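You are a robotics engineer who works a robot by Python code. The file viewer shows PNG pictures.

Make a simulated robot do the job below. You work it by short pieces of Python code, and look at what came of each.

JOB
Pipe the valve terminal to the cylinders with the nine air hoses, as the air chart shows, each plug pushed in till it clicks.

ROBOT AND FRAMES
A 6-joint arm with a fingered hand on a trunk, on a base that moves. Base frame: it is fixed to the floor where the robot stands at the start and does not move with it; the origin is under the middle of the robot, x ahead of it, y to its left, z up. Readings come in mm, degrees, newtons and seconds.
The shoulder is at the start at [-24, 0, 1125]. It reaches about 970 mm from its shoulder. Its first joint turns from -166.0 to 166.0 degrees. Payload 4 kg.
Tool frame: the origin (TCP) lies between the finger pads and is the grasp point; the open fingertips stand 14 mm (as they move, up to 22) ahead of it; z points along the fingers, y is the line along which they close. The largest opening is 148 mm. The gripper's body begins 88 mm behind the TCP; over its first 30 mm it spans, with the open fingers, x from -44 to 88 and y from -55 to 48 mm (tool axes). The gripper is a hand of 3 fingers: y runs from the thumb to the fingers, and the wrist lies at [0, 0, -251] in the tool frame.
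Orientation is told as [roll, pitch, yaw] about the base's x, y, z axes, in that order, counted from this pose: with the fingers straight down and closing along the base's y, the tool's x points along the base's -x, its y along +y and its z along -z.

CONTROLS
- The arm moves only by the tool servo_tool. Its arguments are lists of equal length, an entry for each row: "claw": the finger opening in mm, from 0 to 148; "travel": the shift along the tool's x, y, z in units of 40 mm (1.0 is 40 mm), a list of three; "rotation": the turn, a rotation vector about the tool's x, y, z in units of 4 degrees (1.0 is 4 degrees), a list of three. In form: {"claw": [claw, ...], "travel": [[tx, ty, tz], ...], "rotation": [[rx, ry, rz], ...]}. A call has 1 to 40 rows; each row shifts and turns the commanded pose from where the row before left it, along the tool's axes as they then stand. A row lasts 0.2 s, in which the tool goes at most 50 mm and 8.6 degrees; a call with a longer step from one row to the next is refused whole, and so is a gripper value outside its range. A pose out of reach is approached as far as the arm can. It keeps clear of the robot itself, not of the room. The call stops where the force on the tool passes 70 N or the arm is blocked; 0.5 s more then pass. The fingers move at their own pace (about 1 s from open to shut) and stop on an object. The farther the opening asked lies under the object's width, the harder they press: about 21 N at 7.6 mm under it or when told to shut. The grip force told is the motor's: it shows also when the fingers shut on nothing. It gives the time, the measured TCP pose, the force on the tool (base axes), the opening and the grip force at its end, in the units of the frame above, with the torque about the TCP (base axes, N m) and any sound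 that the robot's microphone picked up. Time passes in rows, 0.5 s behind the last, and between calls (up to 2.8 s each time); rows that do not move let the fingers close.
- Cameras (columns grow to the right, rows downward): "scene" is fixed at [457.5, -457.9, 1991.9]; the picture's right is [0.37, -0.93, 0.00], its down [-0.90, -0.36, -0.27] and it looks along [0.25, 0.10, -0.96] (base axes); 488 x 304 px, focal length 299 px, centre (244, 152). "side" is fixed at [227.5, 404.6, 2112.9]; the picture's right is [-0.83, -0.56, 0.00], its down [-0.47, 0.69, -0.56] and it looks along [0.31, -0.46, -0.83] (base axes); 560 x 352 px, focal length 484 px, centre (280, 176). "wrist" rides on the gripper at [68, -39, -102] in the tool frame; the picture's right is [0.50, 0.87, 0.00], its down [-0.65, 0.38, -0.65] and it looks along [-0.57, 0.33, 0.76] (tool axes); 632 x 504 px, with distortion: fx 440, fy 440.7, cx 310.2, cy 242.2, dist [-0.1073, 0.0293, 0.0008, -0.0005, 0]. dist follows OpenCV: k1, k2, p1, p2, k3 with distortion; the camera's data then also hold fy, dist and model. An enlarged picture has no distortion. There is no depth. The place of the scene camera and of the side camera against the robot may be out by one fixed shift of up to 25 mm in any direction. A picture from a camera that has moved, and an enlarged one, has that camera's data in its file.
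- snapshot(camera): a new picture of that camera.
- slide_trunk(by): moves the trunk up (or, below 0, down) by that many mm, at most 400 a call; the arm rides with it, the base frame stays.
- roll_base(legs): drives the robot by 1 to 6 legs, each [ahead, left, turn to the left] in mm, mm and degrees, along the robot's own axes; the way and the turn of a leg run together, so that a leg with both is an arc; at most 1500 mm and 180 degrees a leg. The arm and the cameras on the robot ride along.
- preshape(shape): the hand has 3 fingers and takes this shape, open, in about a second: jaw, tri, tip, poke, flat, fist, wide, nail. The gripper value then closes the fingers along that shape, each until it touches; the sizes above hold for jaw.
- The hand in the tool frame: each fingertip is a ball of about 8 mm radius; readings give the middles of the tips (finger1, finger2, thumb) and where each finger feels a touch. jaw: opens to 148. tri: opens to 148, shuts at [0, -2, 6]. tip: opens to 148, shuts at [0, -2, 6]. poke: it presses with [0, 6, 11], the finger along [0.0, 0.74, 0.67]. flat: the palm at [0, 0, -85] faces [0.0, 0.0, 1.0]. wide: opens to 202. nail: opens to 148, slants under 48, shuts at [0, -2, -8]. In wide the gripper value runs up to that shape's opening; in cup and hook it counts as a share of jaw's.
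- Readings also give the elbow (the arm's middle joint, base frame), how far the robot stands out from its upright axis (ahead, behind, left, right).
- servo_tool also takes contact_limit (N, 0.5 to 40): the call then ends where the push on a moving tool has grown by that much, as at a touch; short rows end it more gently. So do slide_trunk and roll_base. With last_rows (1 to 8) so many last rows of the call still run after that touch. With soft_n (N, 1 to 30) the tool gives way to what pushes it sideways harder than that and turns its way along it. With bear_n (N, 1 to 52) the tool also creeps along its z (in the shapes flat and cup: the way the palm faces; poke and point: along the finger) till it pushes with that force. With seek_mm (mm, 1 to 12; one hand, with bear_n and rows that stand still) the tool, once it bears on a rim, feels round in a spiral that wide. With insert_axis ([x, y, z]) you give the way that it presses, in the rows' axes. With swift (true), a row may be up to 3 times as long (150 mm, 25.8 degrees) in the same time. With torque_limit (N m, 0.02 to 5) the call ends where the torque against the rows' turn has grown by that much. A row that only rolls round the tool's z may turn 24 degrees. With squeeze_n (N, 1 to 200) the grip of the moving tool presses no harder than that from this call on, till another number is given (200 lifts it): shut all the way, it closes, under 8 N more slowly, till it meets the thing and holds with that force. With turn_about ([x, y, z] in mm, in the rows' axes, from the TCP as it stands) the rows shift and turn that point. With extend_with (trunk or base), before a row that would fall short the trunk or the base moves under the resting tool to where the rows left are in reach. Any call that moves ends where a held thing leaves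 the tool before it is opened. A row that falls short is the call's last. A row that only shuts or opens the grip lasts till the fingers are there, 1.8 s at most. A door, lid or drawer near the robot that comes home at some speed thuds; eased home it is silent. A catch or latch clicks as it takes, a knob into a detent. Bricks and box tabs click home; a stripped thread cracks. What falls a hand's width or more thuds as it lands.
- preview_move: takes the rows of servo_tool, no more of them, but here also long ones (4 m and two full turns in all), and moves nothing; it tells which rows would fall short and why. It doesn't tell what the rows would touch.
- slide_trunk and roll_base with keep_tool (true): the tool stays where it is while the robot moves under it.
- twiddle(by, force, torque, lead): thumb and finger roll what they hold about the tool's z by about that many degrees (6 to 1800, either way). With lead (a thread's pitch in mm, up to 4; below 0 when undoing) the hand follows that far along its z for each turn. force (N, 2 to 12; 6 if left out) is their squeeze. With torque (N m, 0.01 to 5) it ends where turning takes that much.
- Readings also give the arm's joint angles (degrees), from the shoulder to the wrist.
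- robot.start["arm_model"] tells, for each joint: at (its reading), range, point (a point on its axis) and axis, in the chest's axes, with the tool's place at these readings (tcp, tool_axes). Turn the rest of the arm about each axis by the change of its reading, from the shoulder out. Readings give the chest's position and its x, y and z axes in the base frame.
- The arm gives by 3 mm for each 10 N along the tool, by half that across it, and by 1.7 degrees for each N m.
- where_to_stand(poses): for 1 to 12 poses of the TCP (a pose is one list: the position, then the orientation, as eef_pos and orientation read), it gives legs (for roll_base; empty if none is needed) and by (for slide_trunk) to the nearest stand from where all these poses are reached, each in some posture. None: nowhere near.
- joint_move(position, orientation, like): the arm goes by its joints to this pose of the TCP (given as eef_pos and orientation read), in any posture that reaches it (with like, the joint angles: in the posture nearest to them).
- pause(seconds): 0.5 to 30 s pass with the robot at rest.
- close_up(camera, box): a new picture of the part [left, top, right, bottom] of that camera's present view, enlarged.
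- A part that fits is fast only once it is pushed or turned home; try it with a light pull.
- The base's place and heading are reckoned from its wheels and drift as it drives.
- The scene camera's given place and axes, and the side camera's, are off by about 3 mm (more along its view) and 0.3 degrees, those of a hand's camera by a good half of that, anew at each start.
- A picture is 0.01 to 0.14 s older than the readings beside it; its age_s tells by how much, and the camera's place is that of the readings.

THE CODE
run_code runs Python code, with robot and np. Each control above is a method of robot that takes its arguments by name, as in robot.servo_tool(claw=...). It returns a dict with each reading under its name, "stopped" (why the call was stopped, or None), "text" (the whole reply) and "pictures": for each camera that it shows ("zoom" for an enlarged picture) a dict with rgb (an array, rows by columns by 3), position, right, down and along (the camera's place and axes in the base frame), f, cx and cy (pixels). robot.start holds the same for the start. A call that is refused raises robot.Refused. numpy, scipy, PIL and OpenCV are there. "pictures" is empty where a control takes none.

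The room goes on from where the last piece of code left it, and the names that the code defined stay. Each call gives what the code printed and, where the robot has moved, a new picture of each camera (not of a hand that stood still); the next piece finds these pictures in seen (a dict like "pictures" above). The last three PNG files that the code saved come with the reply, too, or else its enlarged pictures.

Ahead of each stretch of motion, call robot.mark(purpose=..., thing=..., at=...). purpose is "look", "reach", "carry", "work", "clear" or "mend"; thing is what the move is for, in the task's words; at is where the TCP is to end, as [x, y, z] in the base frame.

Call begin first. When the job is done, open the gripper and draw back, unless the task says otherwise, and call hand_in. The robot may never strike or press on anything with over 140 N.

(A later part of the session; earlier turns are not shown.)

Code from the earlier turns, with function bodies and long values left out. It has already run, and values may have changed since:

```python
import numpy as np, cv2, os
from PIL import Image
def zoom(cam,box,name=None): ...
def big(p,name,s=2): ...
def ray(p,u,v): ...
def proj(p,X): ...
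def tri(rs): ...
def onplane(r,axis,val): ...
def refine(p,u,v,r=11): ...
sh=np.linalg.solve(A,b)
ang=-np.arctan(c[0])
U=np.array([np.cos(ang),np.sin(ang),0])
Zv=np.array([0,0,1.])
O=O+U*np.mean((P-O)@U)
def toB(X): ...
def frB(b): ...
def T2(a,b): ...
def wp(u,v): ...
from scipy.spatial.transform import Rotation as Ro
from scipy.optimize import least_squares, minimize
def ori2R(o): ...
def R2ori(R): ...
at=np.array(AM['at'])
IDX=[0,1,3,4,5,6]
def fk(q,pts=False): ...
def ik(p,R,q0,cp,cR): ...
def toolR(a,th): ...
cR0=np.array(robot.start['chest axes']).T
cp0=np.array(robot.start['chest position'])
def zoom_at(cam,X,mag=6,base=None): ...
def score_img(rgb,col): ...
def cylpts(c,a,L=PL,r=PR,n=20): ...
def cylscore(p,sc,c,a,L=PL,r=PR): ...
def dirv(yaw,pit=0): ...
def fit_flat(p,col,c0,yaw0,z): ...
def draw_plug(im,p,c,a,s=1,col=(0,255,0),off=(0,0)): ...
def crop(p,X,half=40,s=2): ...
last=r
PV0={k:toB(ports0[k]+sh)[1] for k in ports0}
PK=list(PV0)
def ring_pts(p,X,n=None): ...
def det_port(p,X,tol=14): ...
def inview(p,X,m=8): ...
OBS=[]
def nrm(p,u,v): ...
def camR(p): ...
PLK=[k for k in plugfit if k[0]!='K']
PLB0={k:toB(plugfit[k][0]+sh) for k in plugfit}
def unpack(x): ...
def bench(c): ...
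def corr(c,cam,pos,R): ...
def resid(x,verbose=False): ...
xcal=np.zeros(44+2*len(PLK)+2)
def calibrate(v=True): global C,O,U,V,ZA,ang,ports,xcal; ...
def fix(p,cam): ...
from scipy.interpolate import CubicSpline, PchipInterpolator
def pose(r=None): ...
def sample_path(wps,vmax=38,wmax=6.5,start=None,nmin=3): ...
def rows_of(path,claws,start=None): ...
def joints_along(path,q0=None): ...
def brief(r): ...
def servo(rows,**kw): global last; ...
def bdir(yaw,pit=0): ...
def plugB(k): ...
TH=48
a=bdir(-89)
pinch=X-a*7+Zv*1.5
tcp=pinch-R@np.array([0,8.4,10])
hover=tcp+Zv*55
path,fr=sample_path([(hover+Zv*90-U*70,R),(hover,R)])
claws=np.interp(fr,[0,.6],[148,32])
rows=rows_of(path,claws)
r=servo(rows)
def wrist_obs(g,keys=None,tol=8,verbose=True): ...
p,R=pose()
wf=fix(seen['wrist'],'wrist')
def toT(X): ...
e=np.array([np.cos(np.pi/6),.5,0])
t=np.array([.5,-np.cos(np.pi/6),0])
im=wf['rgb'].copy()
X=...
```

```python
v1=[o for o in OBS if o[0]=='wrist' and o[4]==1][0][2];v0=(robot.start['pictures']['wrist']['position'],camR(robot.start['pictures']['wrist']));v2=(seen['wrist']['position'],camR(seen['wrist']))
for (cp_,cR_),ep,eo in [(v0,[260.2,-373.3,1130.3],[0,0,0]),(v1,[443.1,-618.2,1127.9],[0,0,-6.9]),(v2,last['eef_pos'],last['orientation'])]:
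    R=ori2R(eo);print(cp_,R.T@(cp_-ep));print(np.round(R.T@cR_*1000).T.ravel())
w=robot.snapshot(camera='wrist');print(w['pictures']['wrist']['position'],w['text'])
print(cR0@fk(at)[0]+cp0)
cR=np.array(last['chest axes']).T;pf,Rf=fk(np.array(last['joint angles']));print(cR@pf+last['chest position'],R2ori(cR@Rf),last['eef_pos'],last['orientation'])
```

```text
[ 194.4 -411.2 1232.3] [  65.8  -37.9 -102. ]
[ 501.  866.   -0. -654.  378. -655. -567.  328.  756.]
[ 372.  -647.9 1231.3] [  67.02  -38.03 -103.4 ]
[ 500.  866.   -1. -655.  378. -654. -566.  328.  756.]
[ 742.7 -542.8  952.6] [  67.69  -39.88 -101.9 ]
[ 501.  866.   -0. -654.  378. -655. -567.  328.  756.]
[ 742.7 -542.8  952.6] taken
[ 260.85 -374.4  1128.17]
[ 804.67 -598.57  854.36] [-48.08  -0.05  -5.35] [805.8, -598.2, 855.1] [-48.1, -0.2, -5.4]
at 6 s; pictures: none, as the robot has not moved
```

```python
CAMT=np.array([67.6,-39.0,-102.3])
NV=60
def unpack(x):
    n=44+2*len(PLK)
    return dict(B=x[0:4],zt=x[4],pv=x[5:23],he=x[23:29],scene=x[29:35],side=x[35:41],w0=x[41:44],pl=x[44:n].reshape(-1,2),vw=x[n:].reshape(-1,6))
def resid(x,verbose=False):
    c=unpack(x);Ob,Rb=bench(c);out=[];grp={};cache={}
    for cam,k,(pos,R),n,g in OBS:
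        if k in PV0: b=np.array([0,PV0[k]+c['pv'][PK.index(k)],834.5+c['B'][2]]);sg=.2
        else: b=np.r_[PLB0[k][:2]+c['pl'][PLK.index(k)],793+c['zt']];sg=.4
        X=Ob+Rb@b
        if (cam,g) not in cache:
            pos,R=corr(c,cam,pos,R)
            if cam.startswith('wrist'): vw=c['vw'][g];pos=pos+vw[:3];R=Ro.from_rotvec(np.radians(vw[3:])).as_matrix()@R
            cache[cam,g]=(pos,R)
        pos,R=cache[cam,g];q=R.T@(X-pos)
        e=(q[:2]/q[2]-n)*q[2]
        out+=list(e/sg);grp.setdefault((cam,g),[]).append(e)
    if verbose:
        for g,e in grp.items(): e=np.array(e);print(g,len(e),e.mean(0).round(2),e.std(0).round(2),c['vw'][g[1]].round(2) if g[0][0]=='w' else '')
    out+=list(c['pv']/1.0)+list(c['he'][:3]/[.6,1.8,1.8])+list(c['he'][3:]/.25)+list((c['scene'][:3]-sh)/15)+list((c['side'][:3]-sh)/15)+list((c['scene'][:3]-c['side'][:3])/6)+list(c['scene'][3:]/.5)+list(c['side'][3:]/.5)+list(c['w0']/[8,8,.6])+list((c['vw']/[1,1,1,.12,.12,.12]).ravel())
    return np.array(out)
def setviews(n):
    global xcal
    m=44+2*len(PLK)+6*n
    if len(xcal)<m: xcal=np.r_[xcal,np.zeros(m-len(xcal))]
xcal=xcal[:44+2*len(PLK)];setviews(3)
calibrate()
p=zoom('wrist',[340,110,470,250]);pf=fix(p,'wrist');im=p['rgb'].copy();draw_plug(im,pf,frB(plugB('B1R')),bdir(-93.4));Image.fromarray(im).save('a.png')
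```

```text
('scene', 0) 28 [0.   0.06] [0.1  0.13] 
('side', 0) 28 [-0.04  0.  ] [0.1  0.09] 
('wrist', 1) 20 [-0.02  0.03] [0.11 0.08] [ 0.46 -0.01  0.73 -0.05  0.   -0.03]
('wrist0', 0) 13 [-0.  0.] [0.04 0.04] [-0.05  0.03 -0.01  0.    0.03  0.  ]
('wrist', 2) 2 [ 0.01 -0.01] [0.01 0.02] [-0.39 -0.02 -0.64  0.02  0.03 -0.  ]
B [-0.51  2.76 -5.26  0.43] sd [2.16 1.63 1.56 0.16 1.55] ZA 787.539686695325 
he [ 0.15  1.16  0.    0.31 -0.   -0.01] [0.59 1.66 1.54 0.11 0.13 0.14] 
scene [-18.25   3.97  -7.91   0.13  -0.03  -0.32] side [-14.98   3.88 -11.75   0.06  -0.09  -0.23] w0 [-2.97  1.88  0.02] 
pv [ 447.48  392.47  292.56  237.63  148.14  111.14   74.12   37.18    0.17  -36.86  -73.85 -110.89 -147.88 -227.4  -282.45 -357.49 -412.46 -505.  ]
at 6 s; pictures: a.png
```

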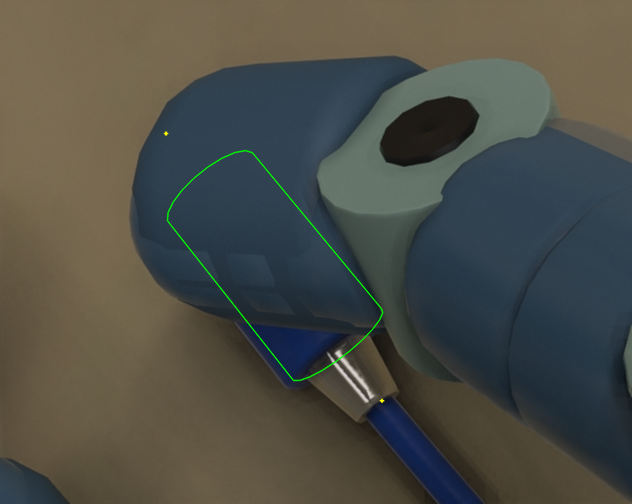

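```python
CAMT=np.array([67.5,-38.7,-102.3])
def est(r=None):
    r=r or last;p,R=pose(r)
    w=r['pictures'].get('wrist') if r.get('pictures') else None
    if w is None: w=robot.snapshot(camera='wrist')['pictures']['wrist']
    p2=w['position']-R@CAMT
    return (p+p2)/2,R
TH=50;PIN=np.array([0,8.35,6.])
X=frB(plugB('B1R'));a=bdir(-90);R=toolR(a,TH)
pinch=X-bdir(-93.4)*9+Zv*1.5;tcp=pinch-R@PIN
st=est();print(toB(st[0]),toB(tcp))
path,fr=sample_path([(tcp+Zv*7,R)],vmax=22,start=st)
robot.mark(purpose='reach',thing='right plug of the rear blue hose',at=tcp.tolist())
r=servo(rows_of(path,26,st));print(toB(est()[0]))
wf=fix(r['pictures']['wrist'],'wrist')
p=zoom('wrist',[220,110,440,290]);pf=fix(p,'wrist');im=p['rgb'].copy();draw_plug(im,pf,X,bdir(-93.4));Image.fromarray(im).save('a.png')
big(zoom('scene',[275,120,345,180]),'b.png')
```

```text
[ -68.9  -336.06  855.41] [ -65.04 -339.39  799.29]
t 7.7 stopped None B [ -65.2 -339.5  806.9] F [ 0.3 -0.4  0.5] w 26.2 ff 0.1 q [10.6, 69.6, 0.0, 55.1, -61.7, 56.1, -61.0] tips [[18.1, 11.1, 5.7], [-18.3, 10.4, 6.5], [0.7, -20.9, 6.5]] {"joints allow a turn about the tool's z of": [230.0, -110.0]}
[ -64.96 -339.15  806.5 ]
Traceback (most recent call last):
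  File "code21", line 16, in <module>
    wf=fix(r['pictures']['wrist'],'wrist')
           ~~~~~~~~~~~~~^^^^^^^^^
KeyError: 'wrist'
at 8 s; pictures: scene, wrist, side
```

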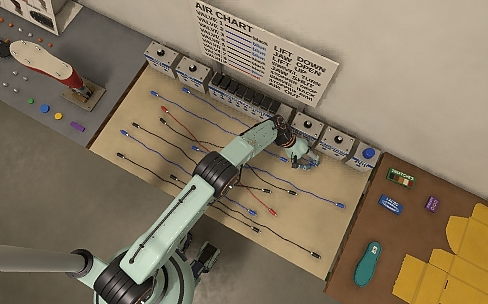

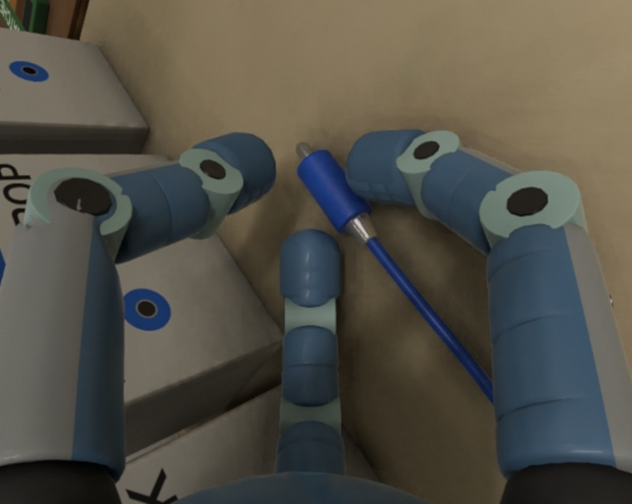

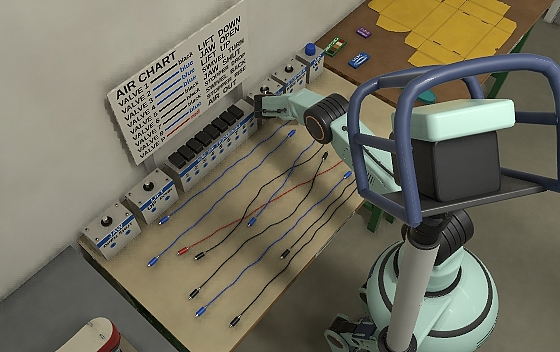

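```python
wf=wrist_obs(3);setviews(4)
p=zoom('wrist',[255,120,415,260]);pf=fix(p,'wrist');sc=score_img(p['rgb'],'B')
x,sv=fit_flat(pf,'B',X,np.degrees(ang)-93.4,ZA);print(toB(np.r_[x[:2],ZA]),x[2]-np.degrees(ang),toB(X))
f=lambda y:-cylscore(pf,sc,np.array([y[0],y[1],ZA]),dirv(y[2]),y[3],y[4])
y0=np.r_[x,25,6.5];s=minimize(f,y0,method='Nelder-Mead',options=dict(initial_simplex=np.r_[[y0],y0+np.diag([1,1,2,1,.3])],xatol=.01,fatol=.01));print(s.x,toB(np.r_[s.x[:2],ZA]),s.x[2]-np.degrees(ang))
im=cv2.resize(p['rgb'],None,fx=2,fy=2,interpolation=cv2.INTER_CUBIC);draw_plug(im,pf,np.r_[x[:2],ZA],dirv(x[2]),2);Image.fromarray(im).save('a.png')
pe,Re=est();print('plug in tool',(np.r_[x[:2],ZA]-(pf['position']-Re@CAMT))@Re)
big(zoom('scene',[275,120,345,180]),'b.png')
```

```text
RI d 167 err 1.16 area 0.97 [-0.   1.1  0.3]
AO d 266 err 1.19 area 0.99 [0.  1.6 0.5]
[ -64.89 -346.95  787.54] -94.16074359513516 [ -65.57 -347.61  787.54]
[ 798.07 -602.2  -123.38   17.71   17.57] [ -76.07 -340.32  787.54] -117.2556958943295
plug in tool [ 0.78  8.31 18.94]
at 8 s; pictures: a.png, b.png
```

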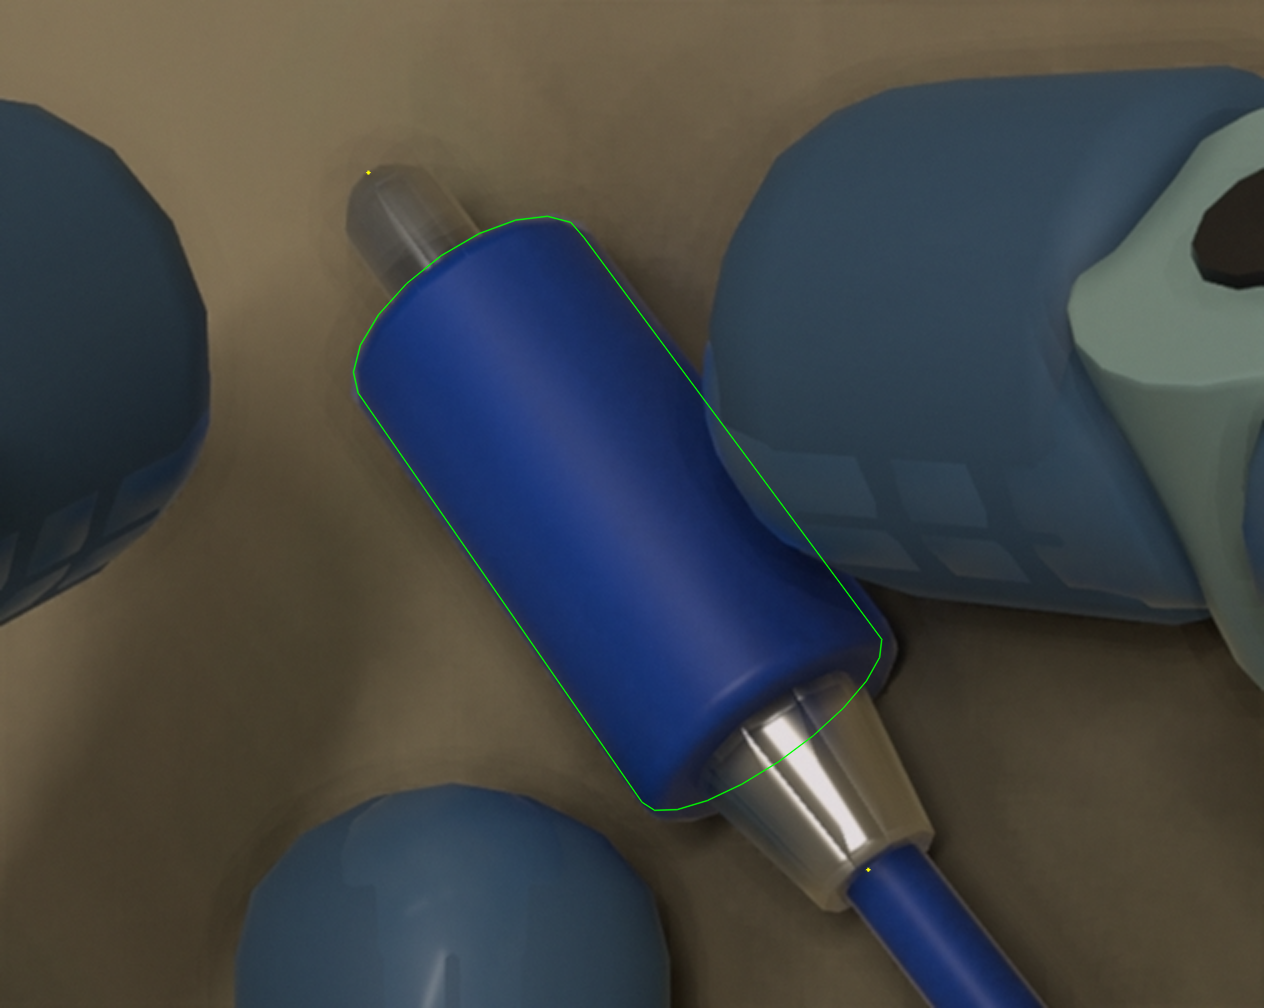

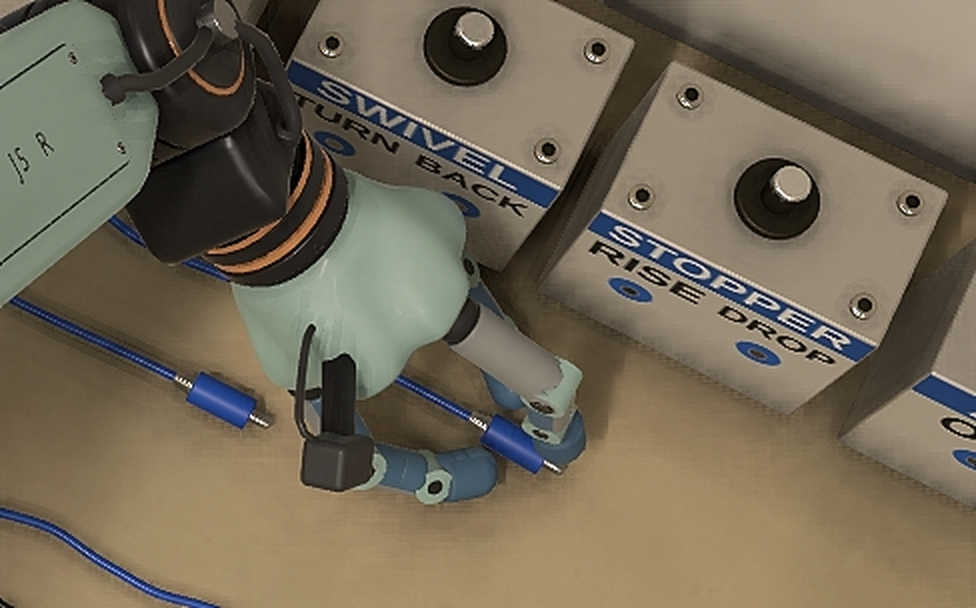

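```python
def rel(dlist,claw,R=None):
    R=pose()[1] if R is None else R
    if np.isscalar(claw):claw=[claw]*len(dlist)
    return dict(claw=[float(c) for c in claw],travel=[list(map(float,R.T@np.array(d,float)/40)) for d in dlist],rotation=[[0.,0.,0.]]*len(dlist))
r=servo(rel([-Zv*2.0+U*.25]*2+[-Zv*1.2]*4,26),contact_limit=2.5);print(toB(est()[0]));print(r['text'])
```

```text
t 9.2 stopped None B [ -63.6 -339.7  800.3] F [-0.1  0.8  1.7] w 25.9 ff 0.0 q [10.7, 70.7, 0.0, 53.7, -61.6, 56.1, -61.3] tips [[17.9, 10.1, 5.8], [-18.3, 10.4, 6.5], [0.7, -20.9, 6.5]] {'touch': [[20.7, 17.6, 10.5], [-21.1, 17.1, 11.1], None], "joints allow a turn about the tool's z of": [230.0, -110.0]}
[ -63.26 -340.43  800.35]
time_s: 9.2
eef_pos: [810.5, -602.9, 800.3]
orientation: [-49.6, 0.2, -5.9]
contact_force: [0.0, 0.8, 1.7]
wrist_torque: [0.06, 0.03, -0.02]
gripper_width: 25.9
finger_force: 0.0
shape: jaw
fingertips: [[17.9, 10.1, 5.8], [-18.3, 10.4, 6.5], [0.7, -20.9, 6.5]]
touch: [[20.7, 17.6, 10.5], [-21.1, 17.1, 11.1], -]
joint angles: [10.7, 70.7, 0.0, 53.7, -61.6, 56.1, -61.3]
elbow: [561.6, -326.9, 1164.4]
joints allow a turn about the tool's z of: [230.0, -110.0]
trunk travel left (down, up): [-275.0, 42.0]
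robot x, y, heading: [231.5, -219.5, -6.7]
stands out: [681.0, 278.0, 360.0, 344.0]
chest position: [175.4, -208.3, 1129.3]
chest axes: [[0.9841, -0.1192, -0.1321], [0.1202, 0.9927, -0.0001], [0.1311, -0.0158, 0.9912]]
at 9 s; pictures: scene, wrist, side
```

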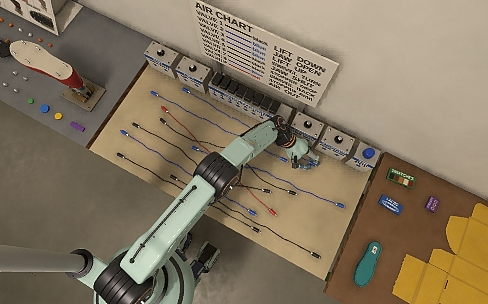

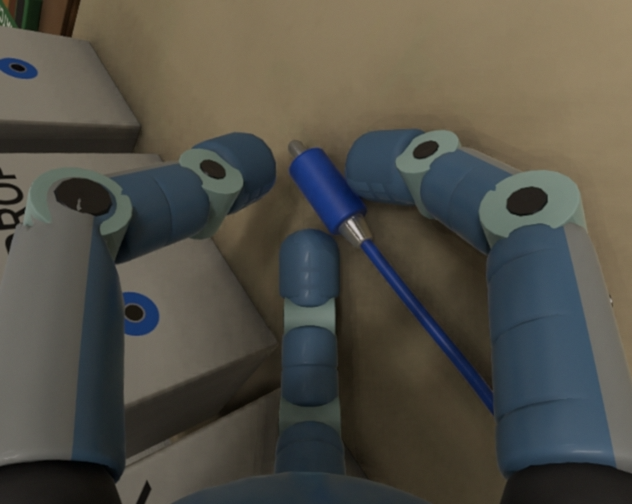

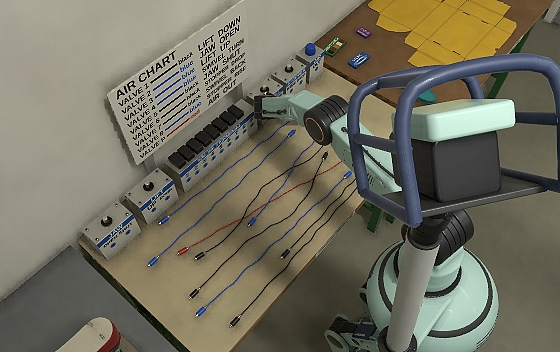

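```python
r=servo(rel([-Zv*.5,-Zv*.5,[0,0,0]],[17,8,8]));print(toB(est()[0]));print(r['text'])
p=zoom('wrist',[235,110,415,280]);Image.fromarray(p['rgb']).save('a.png')
big(zoom('scene',[275,120,345,180]),'b.png',1)
```

```text
t 10.5 stopped None B [ -63.4 -340.8  798.1] F [0.1 0.3 0.6] w 18.6 ff 21.3 q [10.7, 71.0, 0.0, 53.5, -61.6, 56.1, -61.2] tips [[11.3, 2.5, 2.5], [-11.5, 2.4, 1.8], [0.4, -5.5, 0.2]] {'touch': [[6.5, 4.3, 7.2], [-6.1, 3.1, 6.9], [-0.2, -2.7, 5.2]], "joints allow a turn about the tool's z of": [230.0, -110.0]}
[ -63.19 -341.07  797.95]
time_s: 10.5
eef_pos: [810.6, -604.0, 798.1]
orientation: [-49.6, 0.2, -5.9]
contact_force: [0.1, 0.3, 0.6]
wrist_torque: [0.02, 0.0, 0.0]
gripper_width: 18.6
finger_force: 21.3
shape: jaw
fingertips: [[11.3, 2.5, 2.5], [-11.5, 2.4, 1.8], [0.4, -5.5, 0.2]]
touch: [[6.5, 4.3, 7.2], [-6.1, 3.1, 6.9], [-0.2, -2.7, 5.2]]
joint angles: [10.7, 71.0, 0.0, 53.5, -61.6, 56.1, -61.2]
elbow: [564.2, -323.2, 1163.9]
joints allow a turn about the tool's z of: [230.0, -110.0]
trunk travel left (down, up): [-275.0, 42.0]
robot x, y, heading: [231.5, -219.5, -6.7]
stands out: [678.0, 278.0, 360.0, 330.0]
chest position: [175.5, -208.4, 1129.3]
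chest axes: [[0.984, -0.1192, -0.1322], [0.1203, 0.9927, 0.0], [0.1313, -0.0159, 0.9912]]
at 11 s; pictures: scene, wrist, side, a.png, b.png
```

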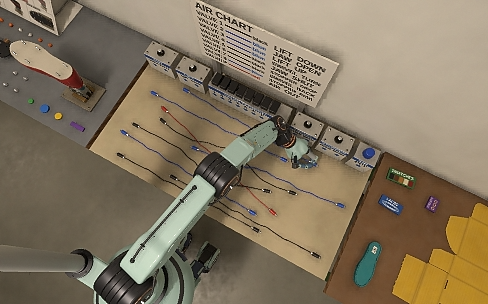

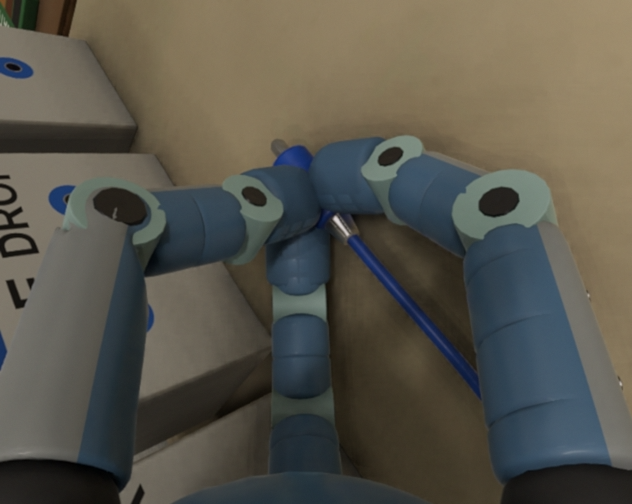

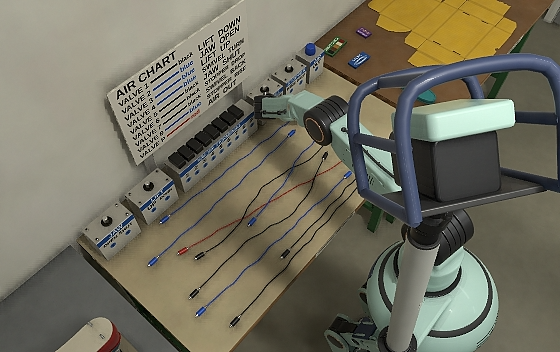

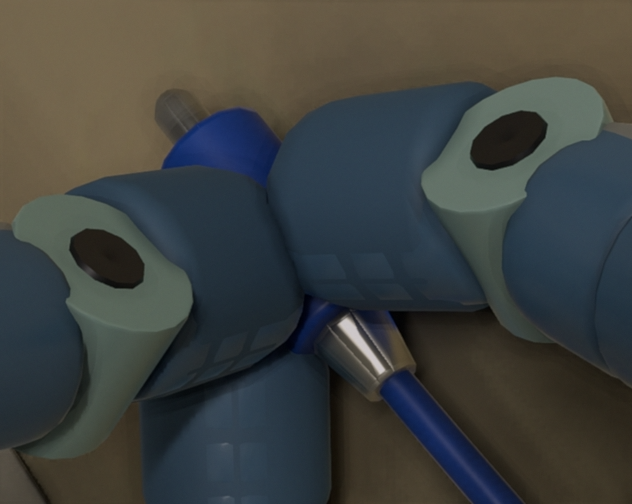

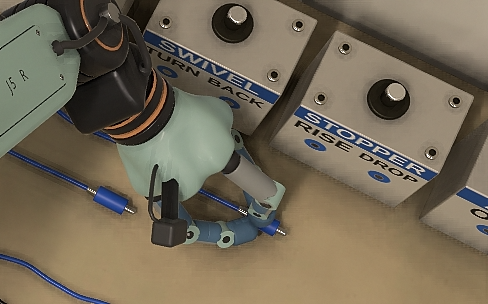

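```python
G0=p
robot.mark(purpose='carry',thing='right plug of the rear blue hose',at=(ports['RI']-U*30).tolist())
r=servo(rel([Zv*3,Zv*7-U*2,Zv*12-U*6,Zv*12-U*8],8));print(toB(est()[0]))
p=zoom('wrist',[235,110,415,280]);G1=p;Image.fromarray(np.hstack([G0['rgb'],p['rgb']])).save('a.png')
big(zoom('scene',[275,120,345,180]),'b.png',1)
```

```text
t 11.8 stopped None B [ -78.3 -340.9  831.8] F [ 0.3 -0.5 -0.5] w 18.6 ff 21.2 q [11.1, 64.3, 0.0, 62.2, -63.1, 54.9, -59.2] tips [[11.3, 2.5, 2.5], [-11.5, 2.4, 1.8], [0.4, -5.5, 0.2]] {'touch': [[6.7, 4.1, 6.7], [-5.9, 3.1, 7.6], [-0.5, -3.0, 4.5]], "joints allow a turn about the tool's z of": [230.0, -110.0]}
[ -78.03 -341.06  831.95]
at 12 s; pictures: scene, wrist, side, a.png, b.png
```

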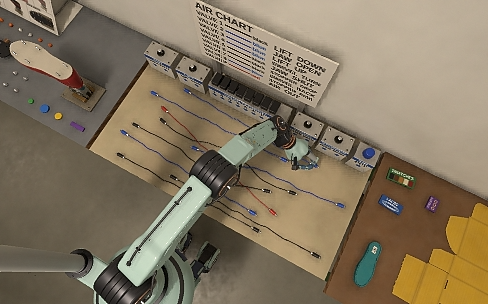

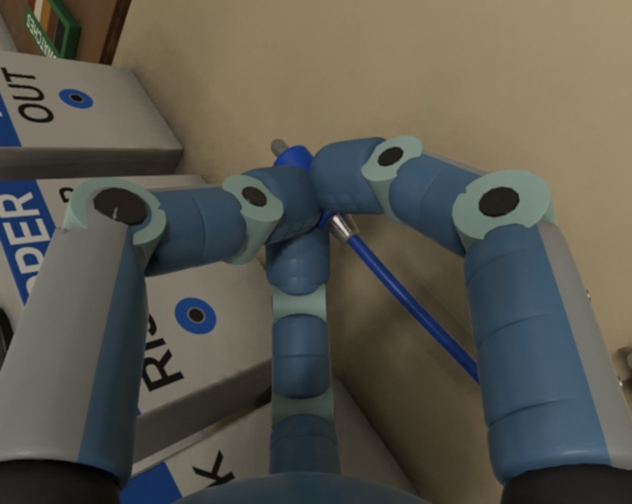

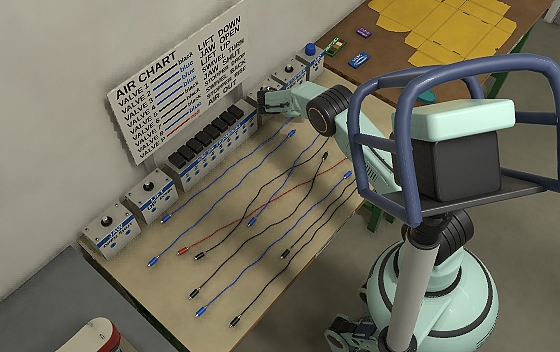

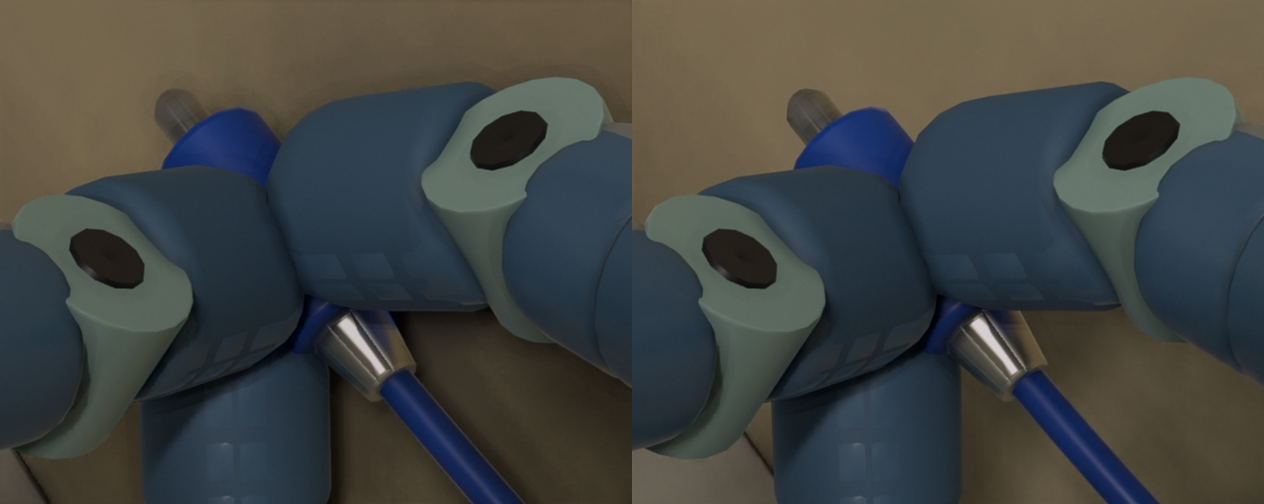

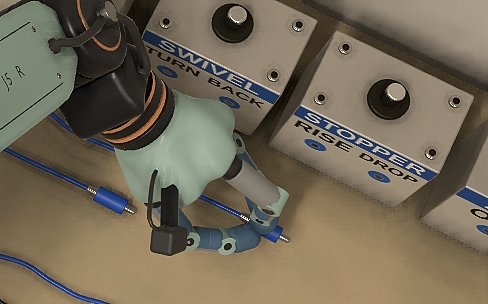

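```python
st=est()
wp=[(frB([-170,-340,915]),toolR(bdir(-88),49)),(frB([-295,-345,992]),toolR(bdir(-78),45))]
path,fr=sample_path(wp,vmax=30,start=st);print(joints_along(path).round(0))
r=servo(rows_of(path,8,st))
big(zoom('side',[120,150,280,270]),'a.png',2)
```

```text
[[ 11.  63.  64. -63.  55. -59.   0.]
 [ 11.  60.  69. -65.  53. -57.   0.]
 [ 12.  55.  77. -67.  52. -54.   0.]
 [ 12.  50.  83. -69.  50. -52.   0.]
 [ 13.  45.  90. -71.  49. -50.   0.]
 [ 14.  41.  96. -73.  47. -49.   0.]
 [ 15.  37. 102. -75.  45. -48.   0.]
 [ 16.  32. 108. -78.  43. -47.   0.]
 [ 18.  27. 113. -80.  40. -46.   0.]
 [ 20.  23. 119. -84.  36. -46.   0.]
 [ 22.  20. 122. -86.  34. -47.   0.]
 [ 22.  19. 123. -87.  33. -47.   0.]]
t 14.7 stopped None B [-295.9 -345.1  991.6] F [-0.4 -0.8 -0.4] w 19.1 ff 20.5 q [22.1, 18.6, 0.0, 123.8, -87.5, 33.4, -45.6] tips [[11.3, 2.5, 2.5], [-11.5, 2.4, 1.8], [-0.4, -5.0, -1.5]] {'touch': [[6.0, 3.4, 7.6], [-6.7, 4.1, 7.9], [-0.4, -3.0, 4.3]], "joints allow a turn about the tool's z of": [220.0, -120.0]}
at 15 s; pictures: scene, wrist, side, a.png
```

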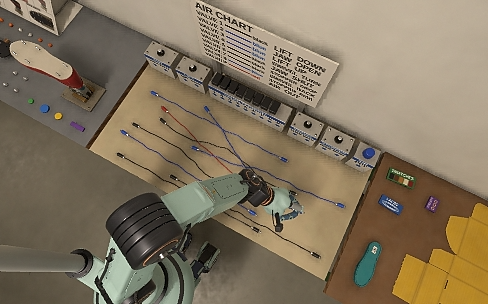

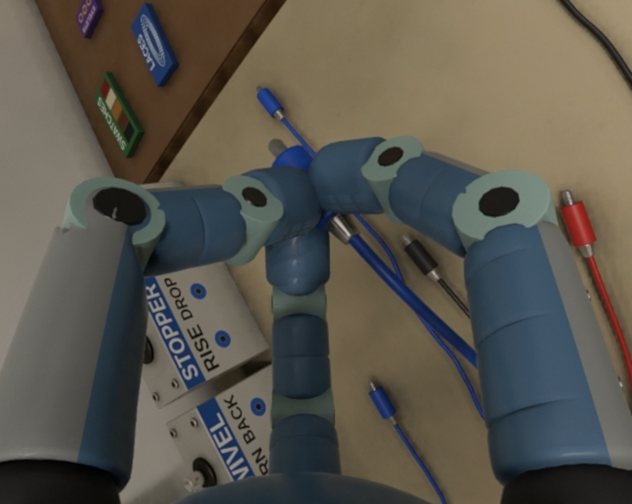

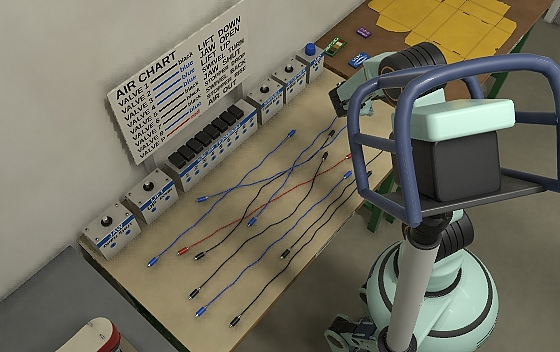

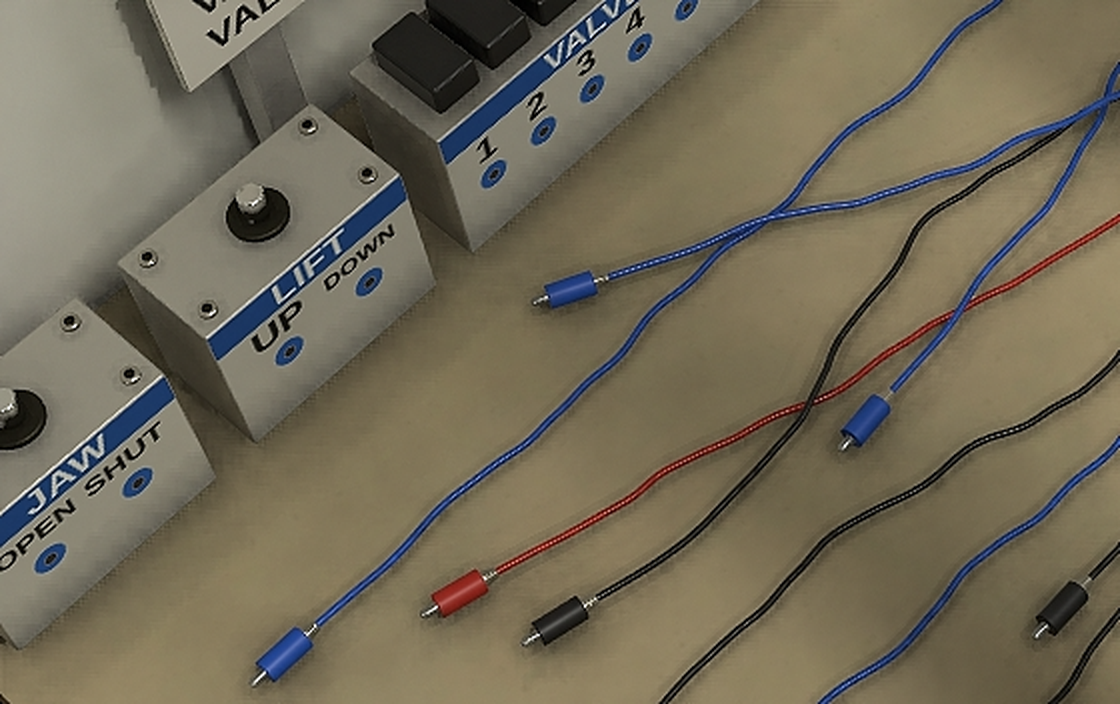

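```python
import glob
fs=sorted(glob.glob('*zoom*'));print(fs[-14:])
im=Image.open(fs[-8]);print(im.info)
```

```text
[]
Traceback (most recent call last):
  File "code27", line 4, in <module>
    im=Image.open(fs[-8]);print(im.info)
                  ~~^^^^
IndexError: list index out of range
at 15 s; pictures: none, as the robot has not moved
```

```python
from scipy.ndimage import map_coordinates, gaussian_filter
PF0=pf
DIM=dict(L=25.6,r=6.6,pl=9.6,pr=2.3,fl=8.5,f0=4.2,f1=3.0)
def parts(c,a,D):
    e1=np.cross(a,[.3,.5,.8]);e1/=np.linalg.norm(e1);e2=np.cross(a,e1);t=np.linspace(0,2*np.pi,48,endpoint=False)
    ring=np.outer(np.cos(t),e1)+np.outer(np.sin(t),e2);h=D['L']/2;f=.8
    def rev(pr): return np.concatenate([c+a*s+ring*r for s,r in pr])
    pin=[(h,D['pr'])]+[(h+D['pl']-D['pr']+D['pr']*np.sin(x),D['pr']*np.cos(x)) for x in np.linspace(0,1.5,6)]
    body=[(h,D['r']-f),(h-.3*f,D['r']-.3*f),(h-f,D['r']),(-h+f,D['r']),(-h+.3*f,D['r']-.3*f),(-h,D['r']-f)]
    fer=[(-h,D['f0']),(-h-D['fl'],D['f1'])]
    return [rev(pin),rev(body),rev(fer)]
def hulls(p,c,a,D): return [cv2.convexHull(proj(p,q).astype(np.float32))[:,0].astype(float) for q in parts(c,a,D)]
def sdist(h,pts):
    e=np.roll(h,-1,0)-h;l=np.hypot(*e.T);ok=l>1e-3;n=np.stack([e[ok,1],-e[ok,0]],1)/l[ok,None];hh=h[ok]
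    n*=np.sign(((hh-h.mean(0))*n).sum(1))[:,None]
    return (pts@n.T-(hh*n).sum(1)).max(1)
def samp(h,step):
    e=np.roll(h,-1,0)-h;l=np.hypot(*e.T);s=np.r_[0,np.cumsum(l)];x=np.arange(0,s[-1],step);i=np.searchsorted(s,x,'right')-1
    pt=h[i]+e[i]*((x-s[i])/l[i])[:,None];n=np.stack([e[i,1],-e[i,0]],1)/l[i,None];n*=np.sign(((pt-h.mean(0))*n).sum(1))[:,None];return pt,n
def fingermask(rgb):
    im=gaussian_filter(rgb.astype(np.float32),(1,1,0));r,g,b=im[...,0],im[...,1],im[...,2];s=r+g+b+1
    m=((b-r)/s>.075)&((b-g)/s<.16)&((g-r)/s>.045)
    m|=((g-r)/s>.03)&(g>b)
    m=cv2.morphologyEx(m.astype(np.uint8),cv2.MORPH_OPEN,np.ones((7,7)))
    n,lab,st,_=cv2.connectedComponentsWithStats(m)
    return np.isin(lab,[i for i in range(1,n) if st[i,4]>1500])
def edgefit(p,x0,tomodel,prior=None,ranges=(14,8,5,3,3),show=None):
    im=gaussian_filter(np.sqrt(p['rgb'].astype(np.float32)),(.9,.9,0));fm=cv2.dilate(fingermask(p['rgb']).astype(np.uint8),np.ones((7,7)))>0
    x=np.array(x0,float);H,W_=fm.shape
    for rg in ranges:
        c,a,D=tomodel(x);hs=hulls(p,c,a,D);T=[]
        for i,h in enumerate(hs):
            pt,n=samp(h,4);ok=np.ones(len(pt),bool)
            for j,h2 in enumerate(hs):
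                if j!=i: ok&=sdist(h2,pt)>3
            if i==2:
                e=proj(p,[c-a*(D['L']/2+D['fl']),c-a*(D['L']/2+D['fl']+10)]);dn=(e[1]-e[0])/np.linalg.norm(e[1]-e[0])
                mm=p['f']/np.linalg.norm(c-p['position']);ok&=~((n@dn>.3)&(np.abs((pt-e[0])@[-dn[1],dn[0]])<2.4*mm))
            pt,n=pt[ok],n[ok];ts=np.arange(-rg,rg+.1,.5);q=pt[:,None]+ts[None,:,None]*n[:,None]-.5
            if len(pt)==0:T.append(np.zeros((0,2)));continue
            pr=np.stack([map_coordinates(im[...,k],[q[...,1],q[...,0]],order=1,mode='nearest') for k in range(3)],-1)
            g=np.linalg.norm(np.gradient(pr,axis=1),axis=2)*np.exp(-.5*(ts/rg/1.3)**2)
            fq=fm[np.clip(q[...,1].round().astype(int),0,H-1),np.clip(q[...,0].round().astype(int),0,W_-1)];g[fq]=0
            k=g.argmax(1);gm=g.max(1);ok=(gm>.07)&(k>0)&(k<len(ts)-1)&(fq.mean(1)<.3)
            ok&=(pt[:,0]>4)&(pt[:,0]<W_-4)&(pt[:,1]>4)&(pt[:,1]<H-4)
            T.append((pt+ts[k][:,None]*n)[ok])
        def f(y):
            hs=hulls(p,*tomodel(y));o=[sdist(h,t) for h,t in zip(hs,T) if len(t)]
            o=np.concatenate(o)/1.5
            sc_=max(rg/4,.7);o=np.sign(o)*sc_*np.sqrt(np.log1p((o/sc_)**2))
            return np.r_[o,prior(y) if prior else []]
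        def jac(y):
            f0=f(y);return np.stack([(f(y+.02*e)-f0)/.02 for e in np.eye(len(y))],1)
        s=least_squares(f,x,jac,max_nfev=25);x=s.x
    sd=np.sqrt(np.diag(np.linalg.pinv(s.jac.T@s.jac)));hs=hulls(p,*tomodel(x))
    rms=[round(float(np.median(np.abs(sdist(h,t)))),2) if len(t) else None for h,t in zip(hs,T)]
    vis=p['rgb'].copy()
    for h,t in zip(hs,T):
        for q in samp(h,7)[0]: cv2.circle(vis,tuple(((q-.5)*16).astype(int)),10,(0,255,0),-1,cv2.LINE_AA,4)
    return x,sd,rms,[len(t) for t in T],vis
x0=np.r_[X[:2]+[.7,.6],np.degrees(ang)-94,25.6,6.6,9.6,2.3,8.5,4.2,3.0]
tm=lambda y:(np.array([y[0],y[1],786.7]),dirv(y[2]),dict(zip(DIM,y[3:])))
x,sd,rms,n,vis=edgefit(PF0,x0,tm);print(x,sd,rms,n);Image.fromarray(vis).save('a.png')
```

```text
[ 808.83 -609.91  -99.61   26.12    6.87    9.27    2.58    7.94    4.49    2.99] [0.02 0.03 0.06 0.07 0.02 0.08 0.04 0.11 0.06 0.05] [0.44, 0.43, 0.03] [36, 136, 41]
at 15 s; pictures: a.png
```

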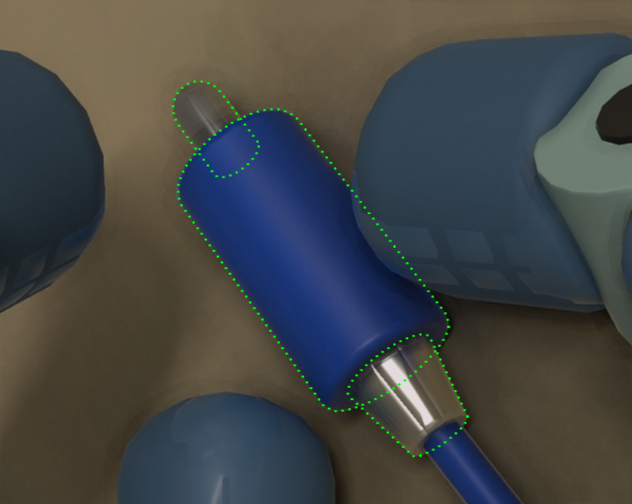

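```python
DIM=dict(zip(DIM,x[3:]))
RCT=np.array([[.5,-.6547,-.5668],[.866,.378,.3272],[0,-.6547,.756]]);u_,s_,v_=np.linalg.svd(RCT);RCT=u_@v_
def toolcam(p):
    q=dict(p);h=C['he'];q['position']=CAMT+RCT@h[:3];q['right'],q['down'],q['along']=(RCT@Ro.from_rotvec(np.radians(h[3:])).as_matrix()).T;return q
RF=np.eye(3)   # grip frame -> tool frame (identity: thumb on top)
def gmodel(y):
    th,yw=np.radians(y[3:5]);a=np.array([np.sin(yw),-np.cos(th)*np.cos(yw),np.sin(th)*np.cos(yw)])
    return RF@y[:3],RF@a,DIM
def inhand(p,x0,xp=0.,ranges=(20,12,7,4,3)):
    q=toolcam(p)
    x,sd,rms,n,vis=edgefit(q,x0,gmodel,prior=lambda y:[(y[0]-xp)/.5],ranges=ranges)
    c,a,_=gmodel(x);print('inhand',x.round(2),'sd',sd.round(2),rms,n,'tip',(RF.T@(c+a*(DIM['L']/2+DIM['pl']))).round(2))
    return x,vis
x1,v1=inhand(G1,[0,-1,12,48,0])
G2=zoom('wrist',[235,110,415,280]);x2,v2=inhand(G2,x1)
Image.fromarray(np.hstack([v1,v2])).save('a.png')
```

```text
inhand [ 0.33 -1.28 10.09 55.81  2.94] sd [0.32 0.21 0.57 0.53 0.41] [0.38, 1.87, 0.7] [26, 19, 15] tip [  1.48 -13.81  28.54]
inhand [ 1.25 -1.88  7.57 54.02  3.64] sd [0.31 0.2  0.56 0.55 0.42] [0.66, 1.04, 0.91] [28, 26, 15] tip [  2.66 -14.98  25.61]
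at 15 s; pictures: a.png
```

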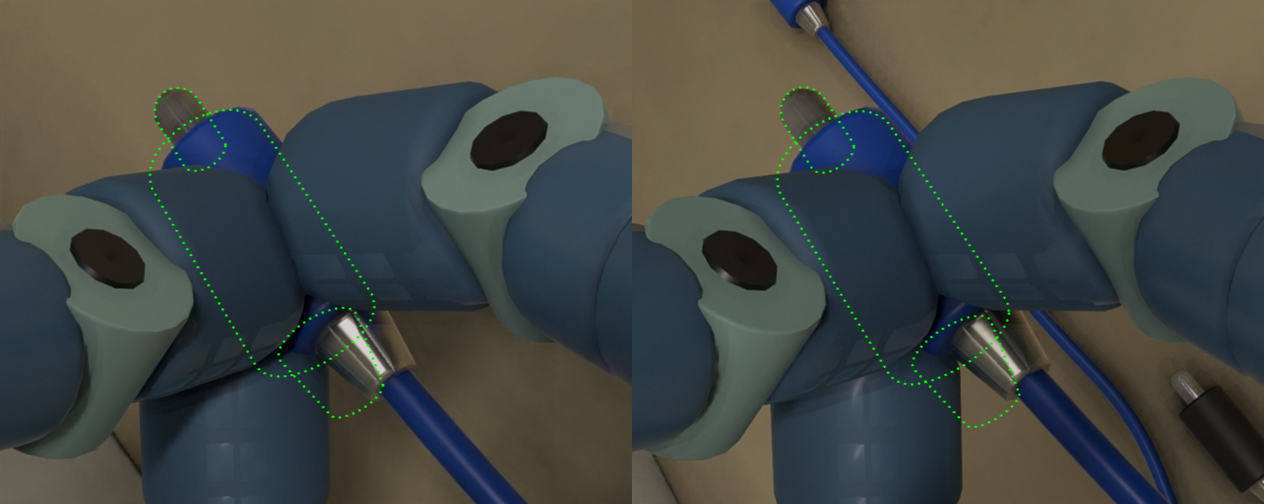

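```python
def kinit(p,tip,fer):
    q=toolcam(p)
    def f(y):
        c,a,D=gmodel(y);uv=proj(q,[c+a*(D['L']/2+D['pl']-D['pr']),c-a*(D['L']/2+D['fl'])])
        return np.r_[(uv-[tip,fer]).ravel(),y[0]*5]
    return least_squares(f,[0,-1,12,48,0]).x
x0=kinit(G1,(178,110),(397,380));print(x0)
x1,v1=inhand(G1,x0,ranges=(8,5,3,3));x2,v2=inhand(G2,x0,ranges=(8,5,3,3))
Image.fromarray(np.hstack([v1,v2])).save('a.png')
```

```text
[-0.    1.38 13.9  47.07  1.51]
inhand [ 0.29  0.87 12.81 48.7   0.89] sd [0.19 0.12 0.34 0.45 0.3 ] [0.45, 0.47, 0.11] [29, 25, 32] tip [  0.64 -13.87  29.58]
inhand [ 0.27  0.71 12.77 46.49  0.98] sd [0.18 0.11 0.32 0.46 0.3 ] [0.48, 0.25, 0.02] [31, 26, 33] tip [  0.65 -14.67  28.97]
at 15 s; pictures: a.png
```

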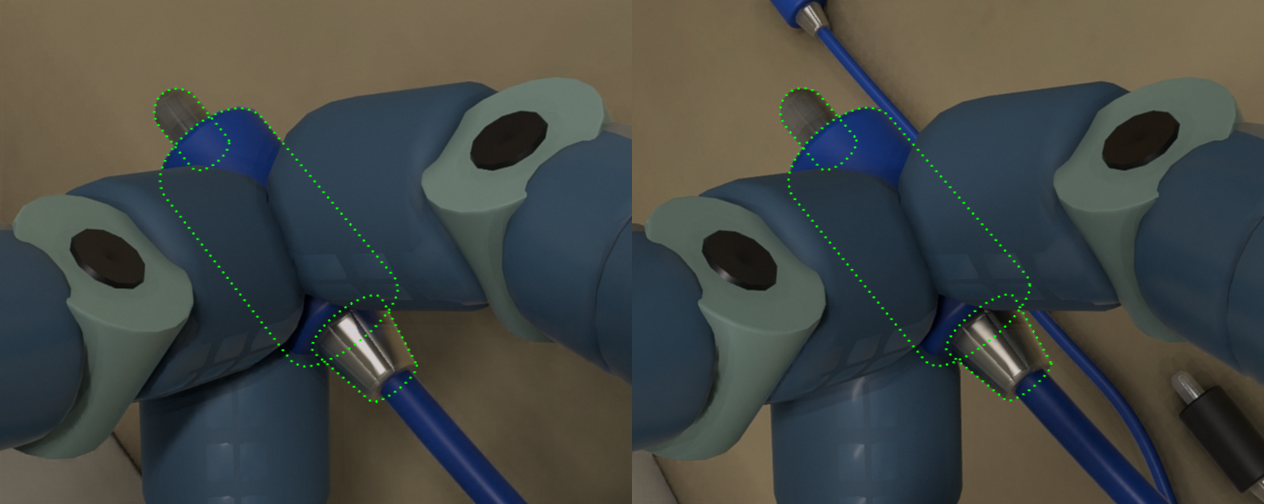

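```python
def ins_pose(port,x,gap,roll=0.):
    c,a,D=gmodel(x);tip=c+a*(D['L']/2+D['pl'])
    up=RF@np.array([0,-1.,0]);up-=a*(up@a);up/=np.linalg.norm(up)
    upw=Ro.from_rotvec(U*np.radians(roll)).apply(Zv)
    R=np.stack([U,upw,np.cross(U,upw)],1)@np.stack([a,up,np.cross(a,up)],1).T
    return ports[port]-U*gap-R@tip,R
def chest(): return np.array(last['chest position']),np.array(last['chest axes']).T
def fkw(q):
    cp,cR=chest();p,R=fk(q);return cp+cR@p,cR@R
xg=np.array([.28,.8,12.8,47.3,.95])
pt,Rt=ins_pose('RI',xg,14)
q0=np.array(last['joint angles']);qt,e=ik(pt,Rt,[30,55,0,80,-75,-26,-120],*chest());print(q0,qt,e)
for s in np.linspace(0,1,11):
    p,R=fkw(q0+(qt-q0)*s);print(toB(p).round(0),toB(O+R[:,2]).round(2),(q0+(qt-q0)*s)[5].round(0))
```

```text
[ 22.1  18.6   0.  123.8 -87.5  33.4 -45.6] [  34.64   56.96    0.     79.51  -80.95  -29.86 -122.98] 5.482275670754461e-13
[-296. -344.  992.] [ 0.15 -0.7  -0.7 ] 33.0
[-264. -346.  969.] [ 0.2  -0.63 -0.75] 27.0
[-233. -347.  947.] [ 0.26 -0.56 -0.79] 21.0
[-203. -349.  927.] [ 0.32 -0.49 -0.81] 14.0
[-174. -350.  909.] [ 0.38 -0.42 -0.83] 8.0
[-147. -351.  893.] [ 0.45 -0.34 -0.83] 2.0
[-122. -352.  878.] [ 0.51 -0.27 -0.82] -5.0
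[ -99. -353.  865.] [ 0.57 -0.19 -0.8 ] -11.0
[ -78. -354.  854.] [ 0.63 -0.12 -0.77] -17.0
[ -60. -356.  846.] [ 0.68 -0.05 -0.73] -24.0
[ -45. -357.  838.] [ 0.73  0.02 -0.68] -30.0
at 15 s; pictures: none, as the robot has not moved
```

```python
def ease(n):
    w=np.minimum(1,np.minimum(np.arange(n)+.5,n-np.arange(n)-.5)/2.2);return np.cumsum(w)/w.sum()
def jpath(q0,qt,n,st):
    p0,R0_=fkw(q0);dp=st[0]-p0;dr=Ro.from_matrix(st[1]@R0_.T).as_rotvec();out=[]
    for s in ease(n):
        p,R=fkw(q0+(qt-q0)*s);out.append((p+dp*(1-s),Ro.from_rotvec(dr*(1-s)).as_matrix()@R))
    return out
st=est();path=jpath(q0,qt,16,st);rows=rows_of(path,8,st)
pv=robot.preview_move(**rows)['text'];print(pv)
if pv.startswith('every'):
    r=servo(rows);print(toB(est()[0]),toB(pt))
    G=zoom('wrist',[190,70,400,270]);Image.fromarray(G['rgb']).save('a.png')
    big(zoom('scene',[270,110,350,180]),'b.png',1)
```

```text
every row is in reach
fingertips at the last pose, as now bent (base frame): [[826.0, -632.0, 835.0], [828.0, -610.0, 836.0], [829.0, -621.0, 843.0]]
t 18.2 stopped None B [ -45.  -356.8  838.8] F [0.1 0.6 0.2] w 19.1 ff 20.8 q [34.6, 56.8, 0.0, 79.9, -80.7, -30.0, -123.1] tips [[11.3, 2.5, 2.5], [-11.0, 0.9, 1.5], [-0.4, -5.0, -1.5]] {'touch': [[5.8, 3.3, 7.4], [-7.3, 3.4, 9.4], None], "joints allow a turn about the tool's z of": [290.0, -50.0]}
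[ -45.14 -356.29  838.55] [ -45.2  -357.49  838.51]
at 19 s; pictures: scene, wrist, side, a.png, b.png
```

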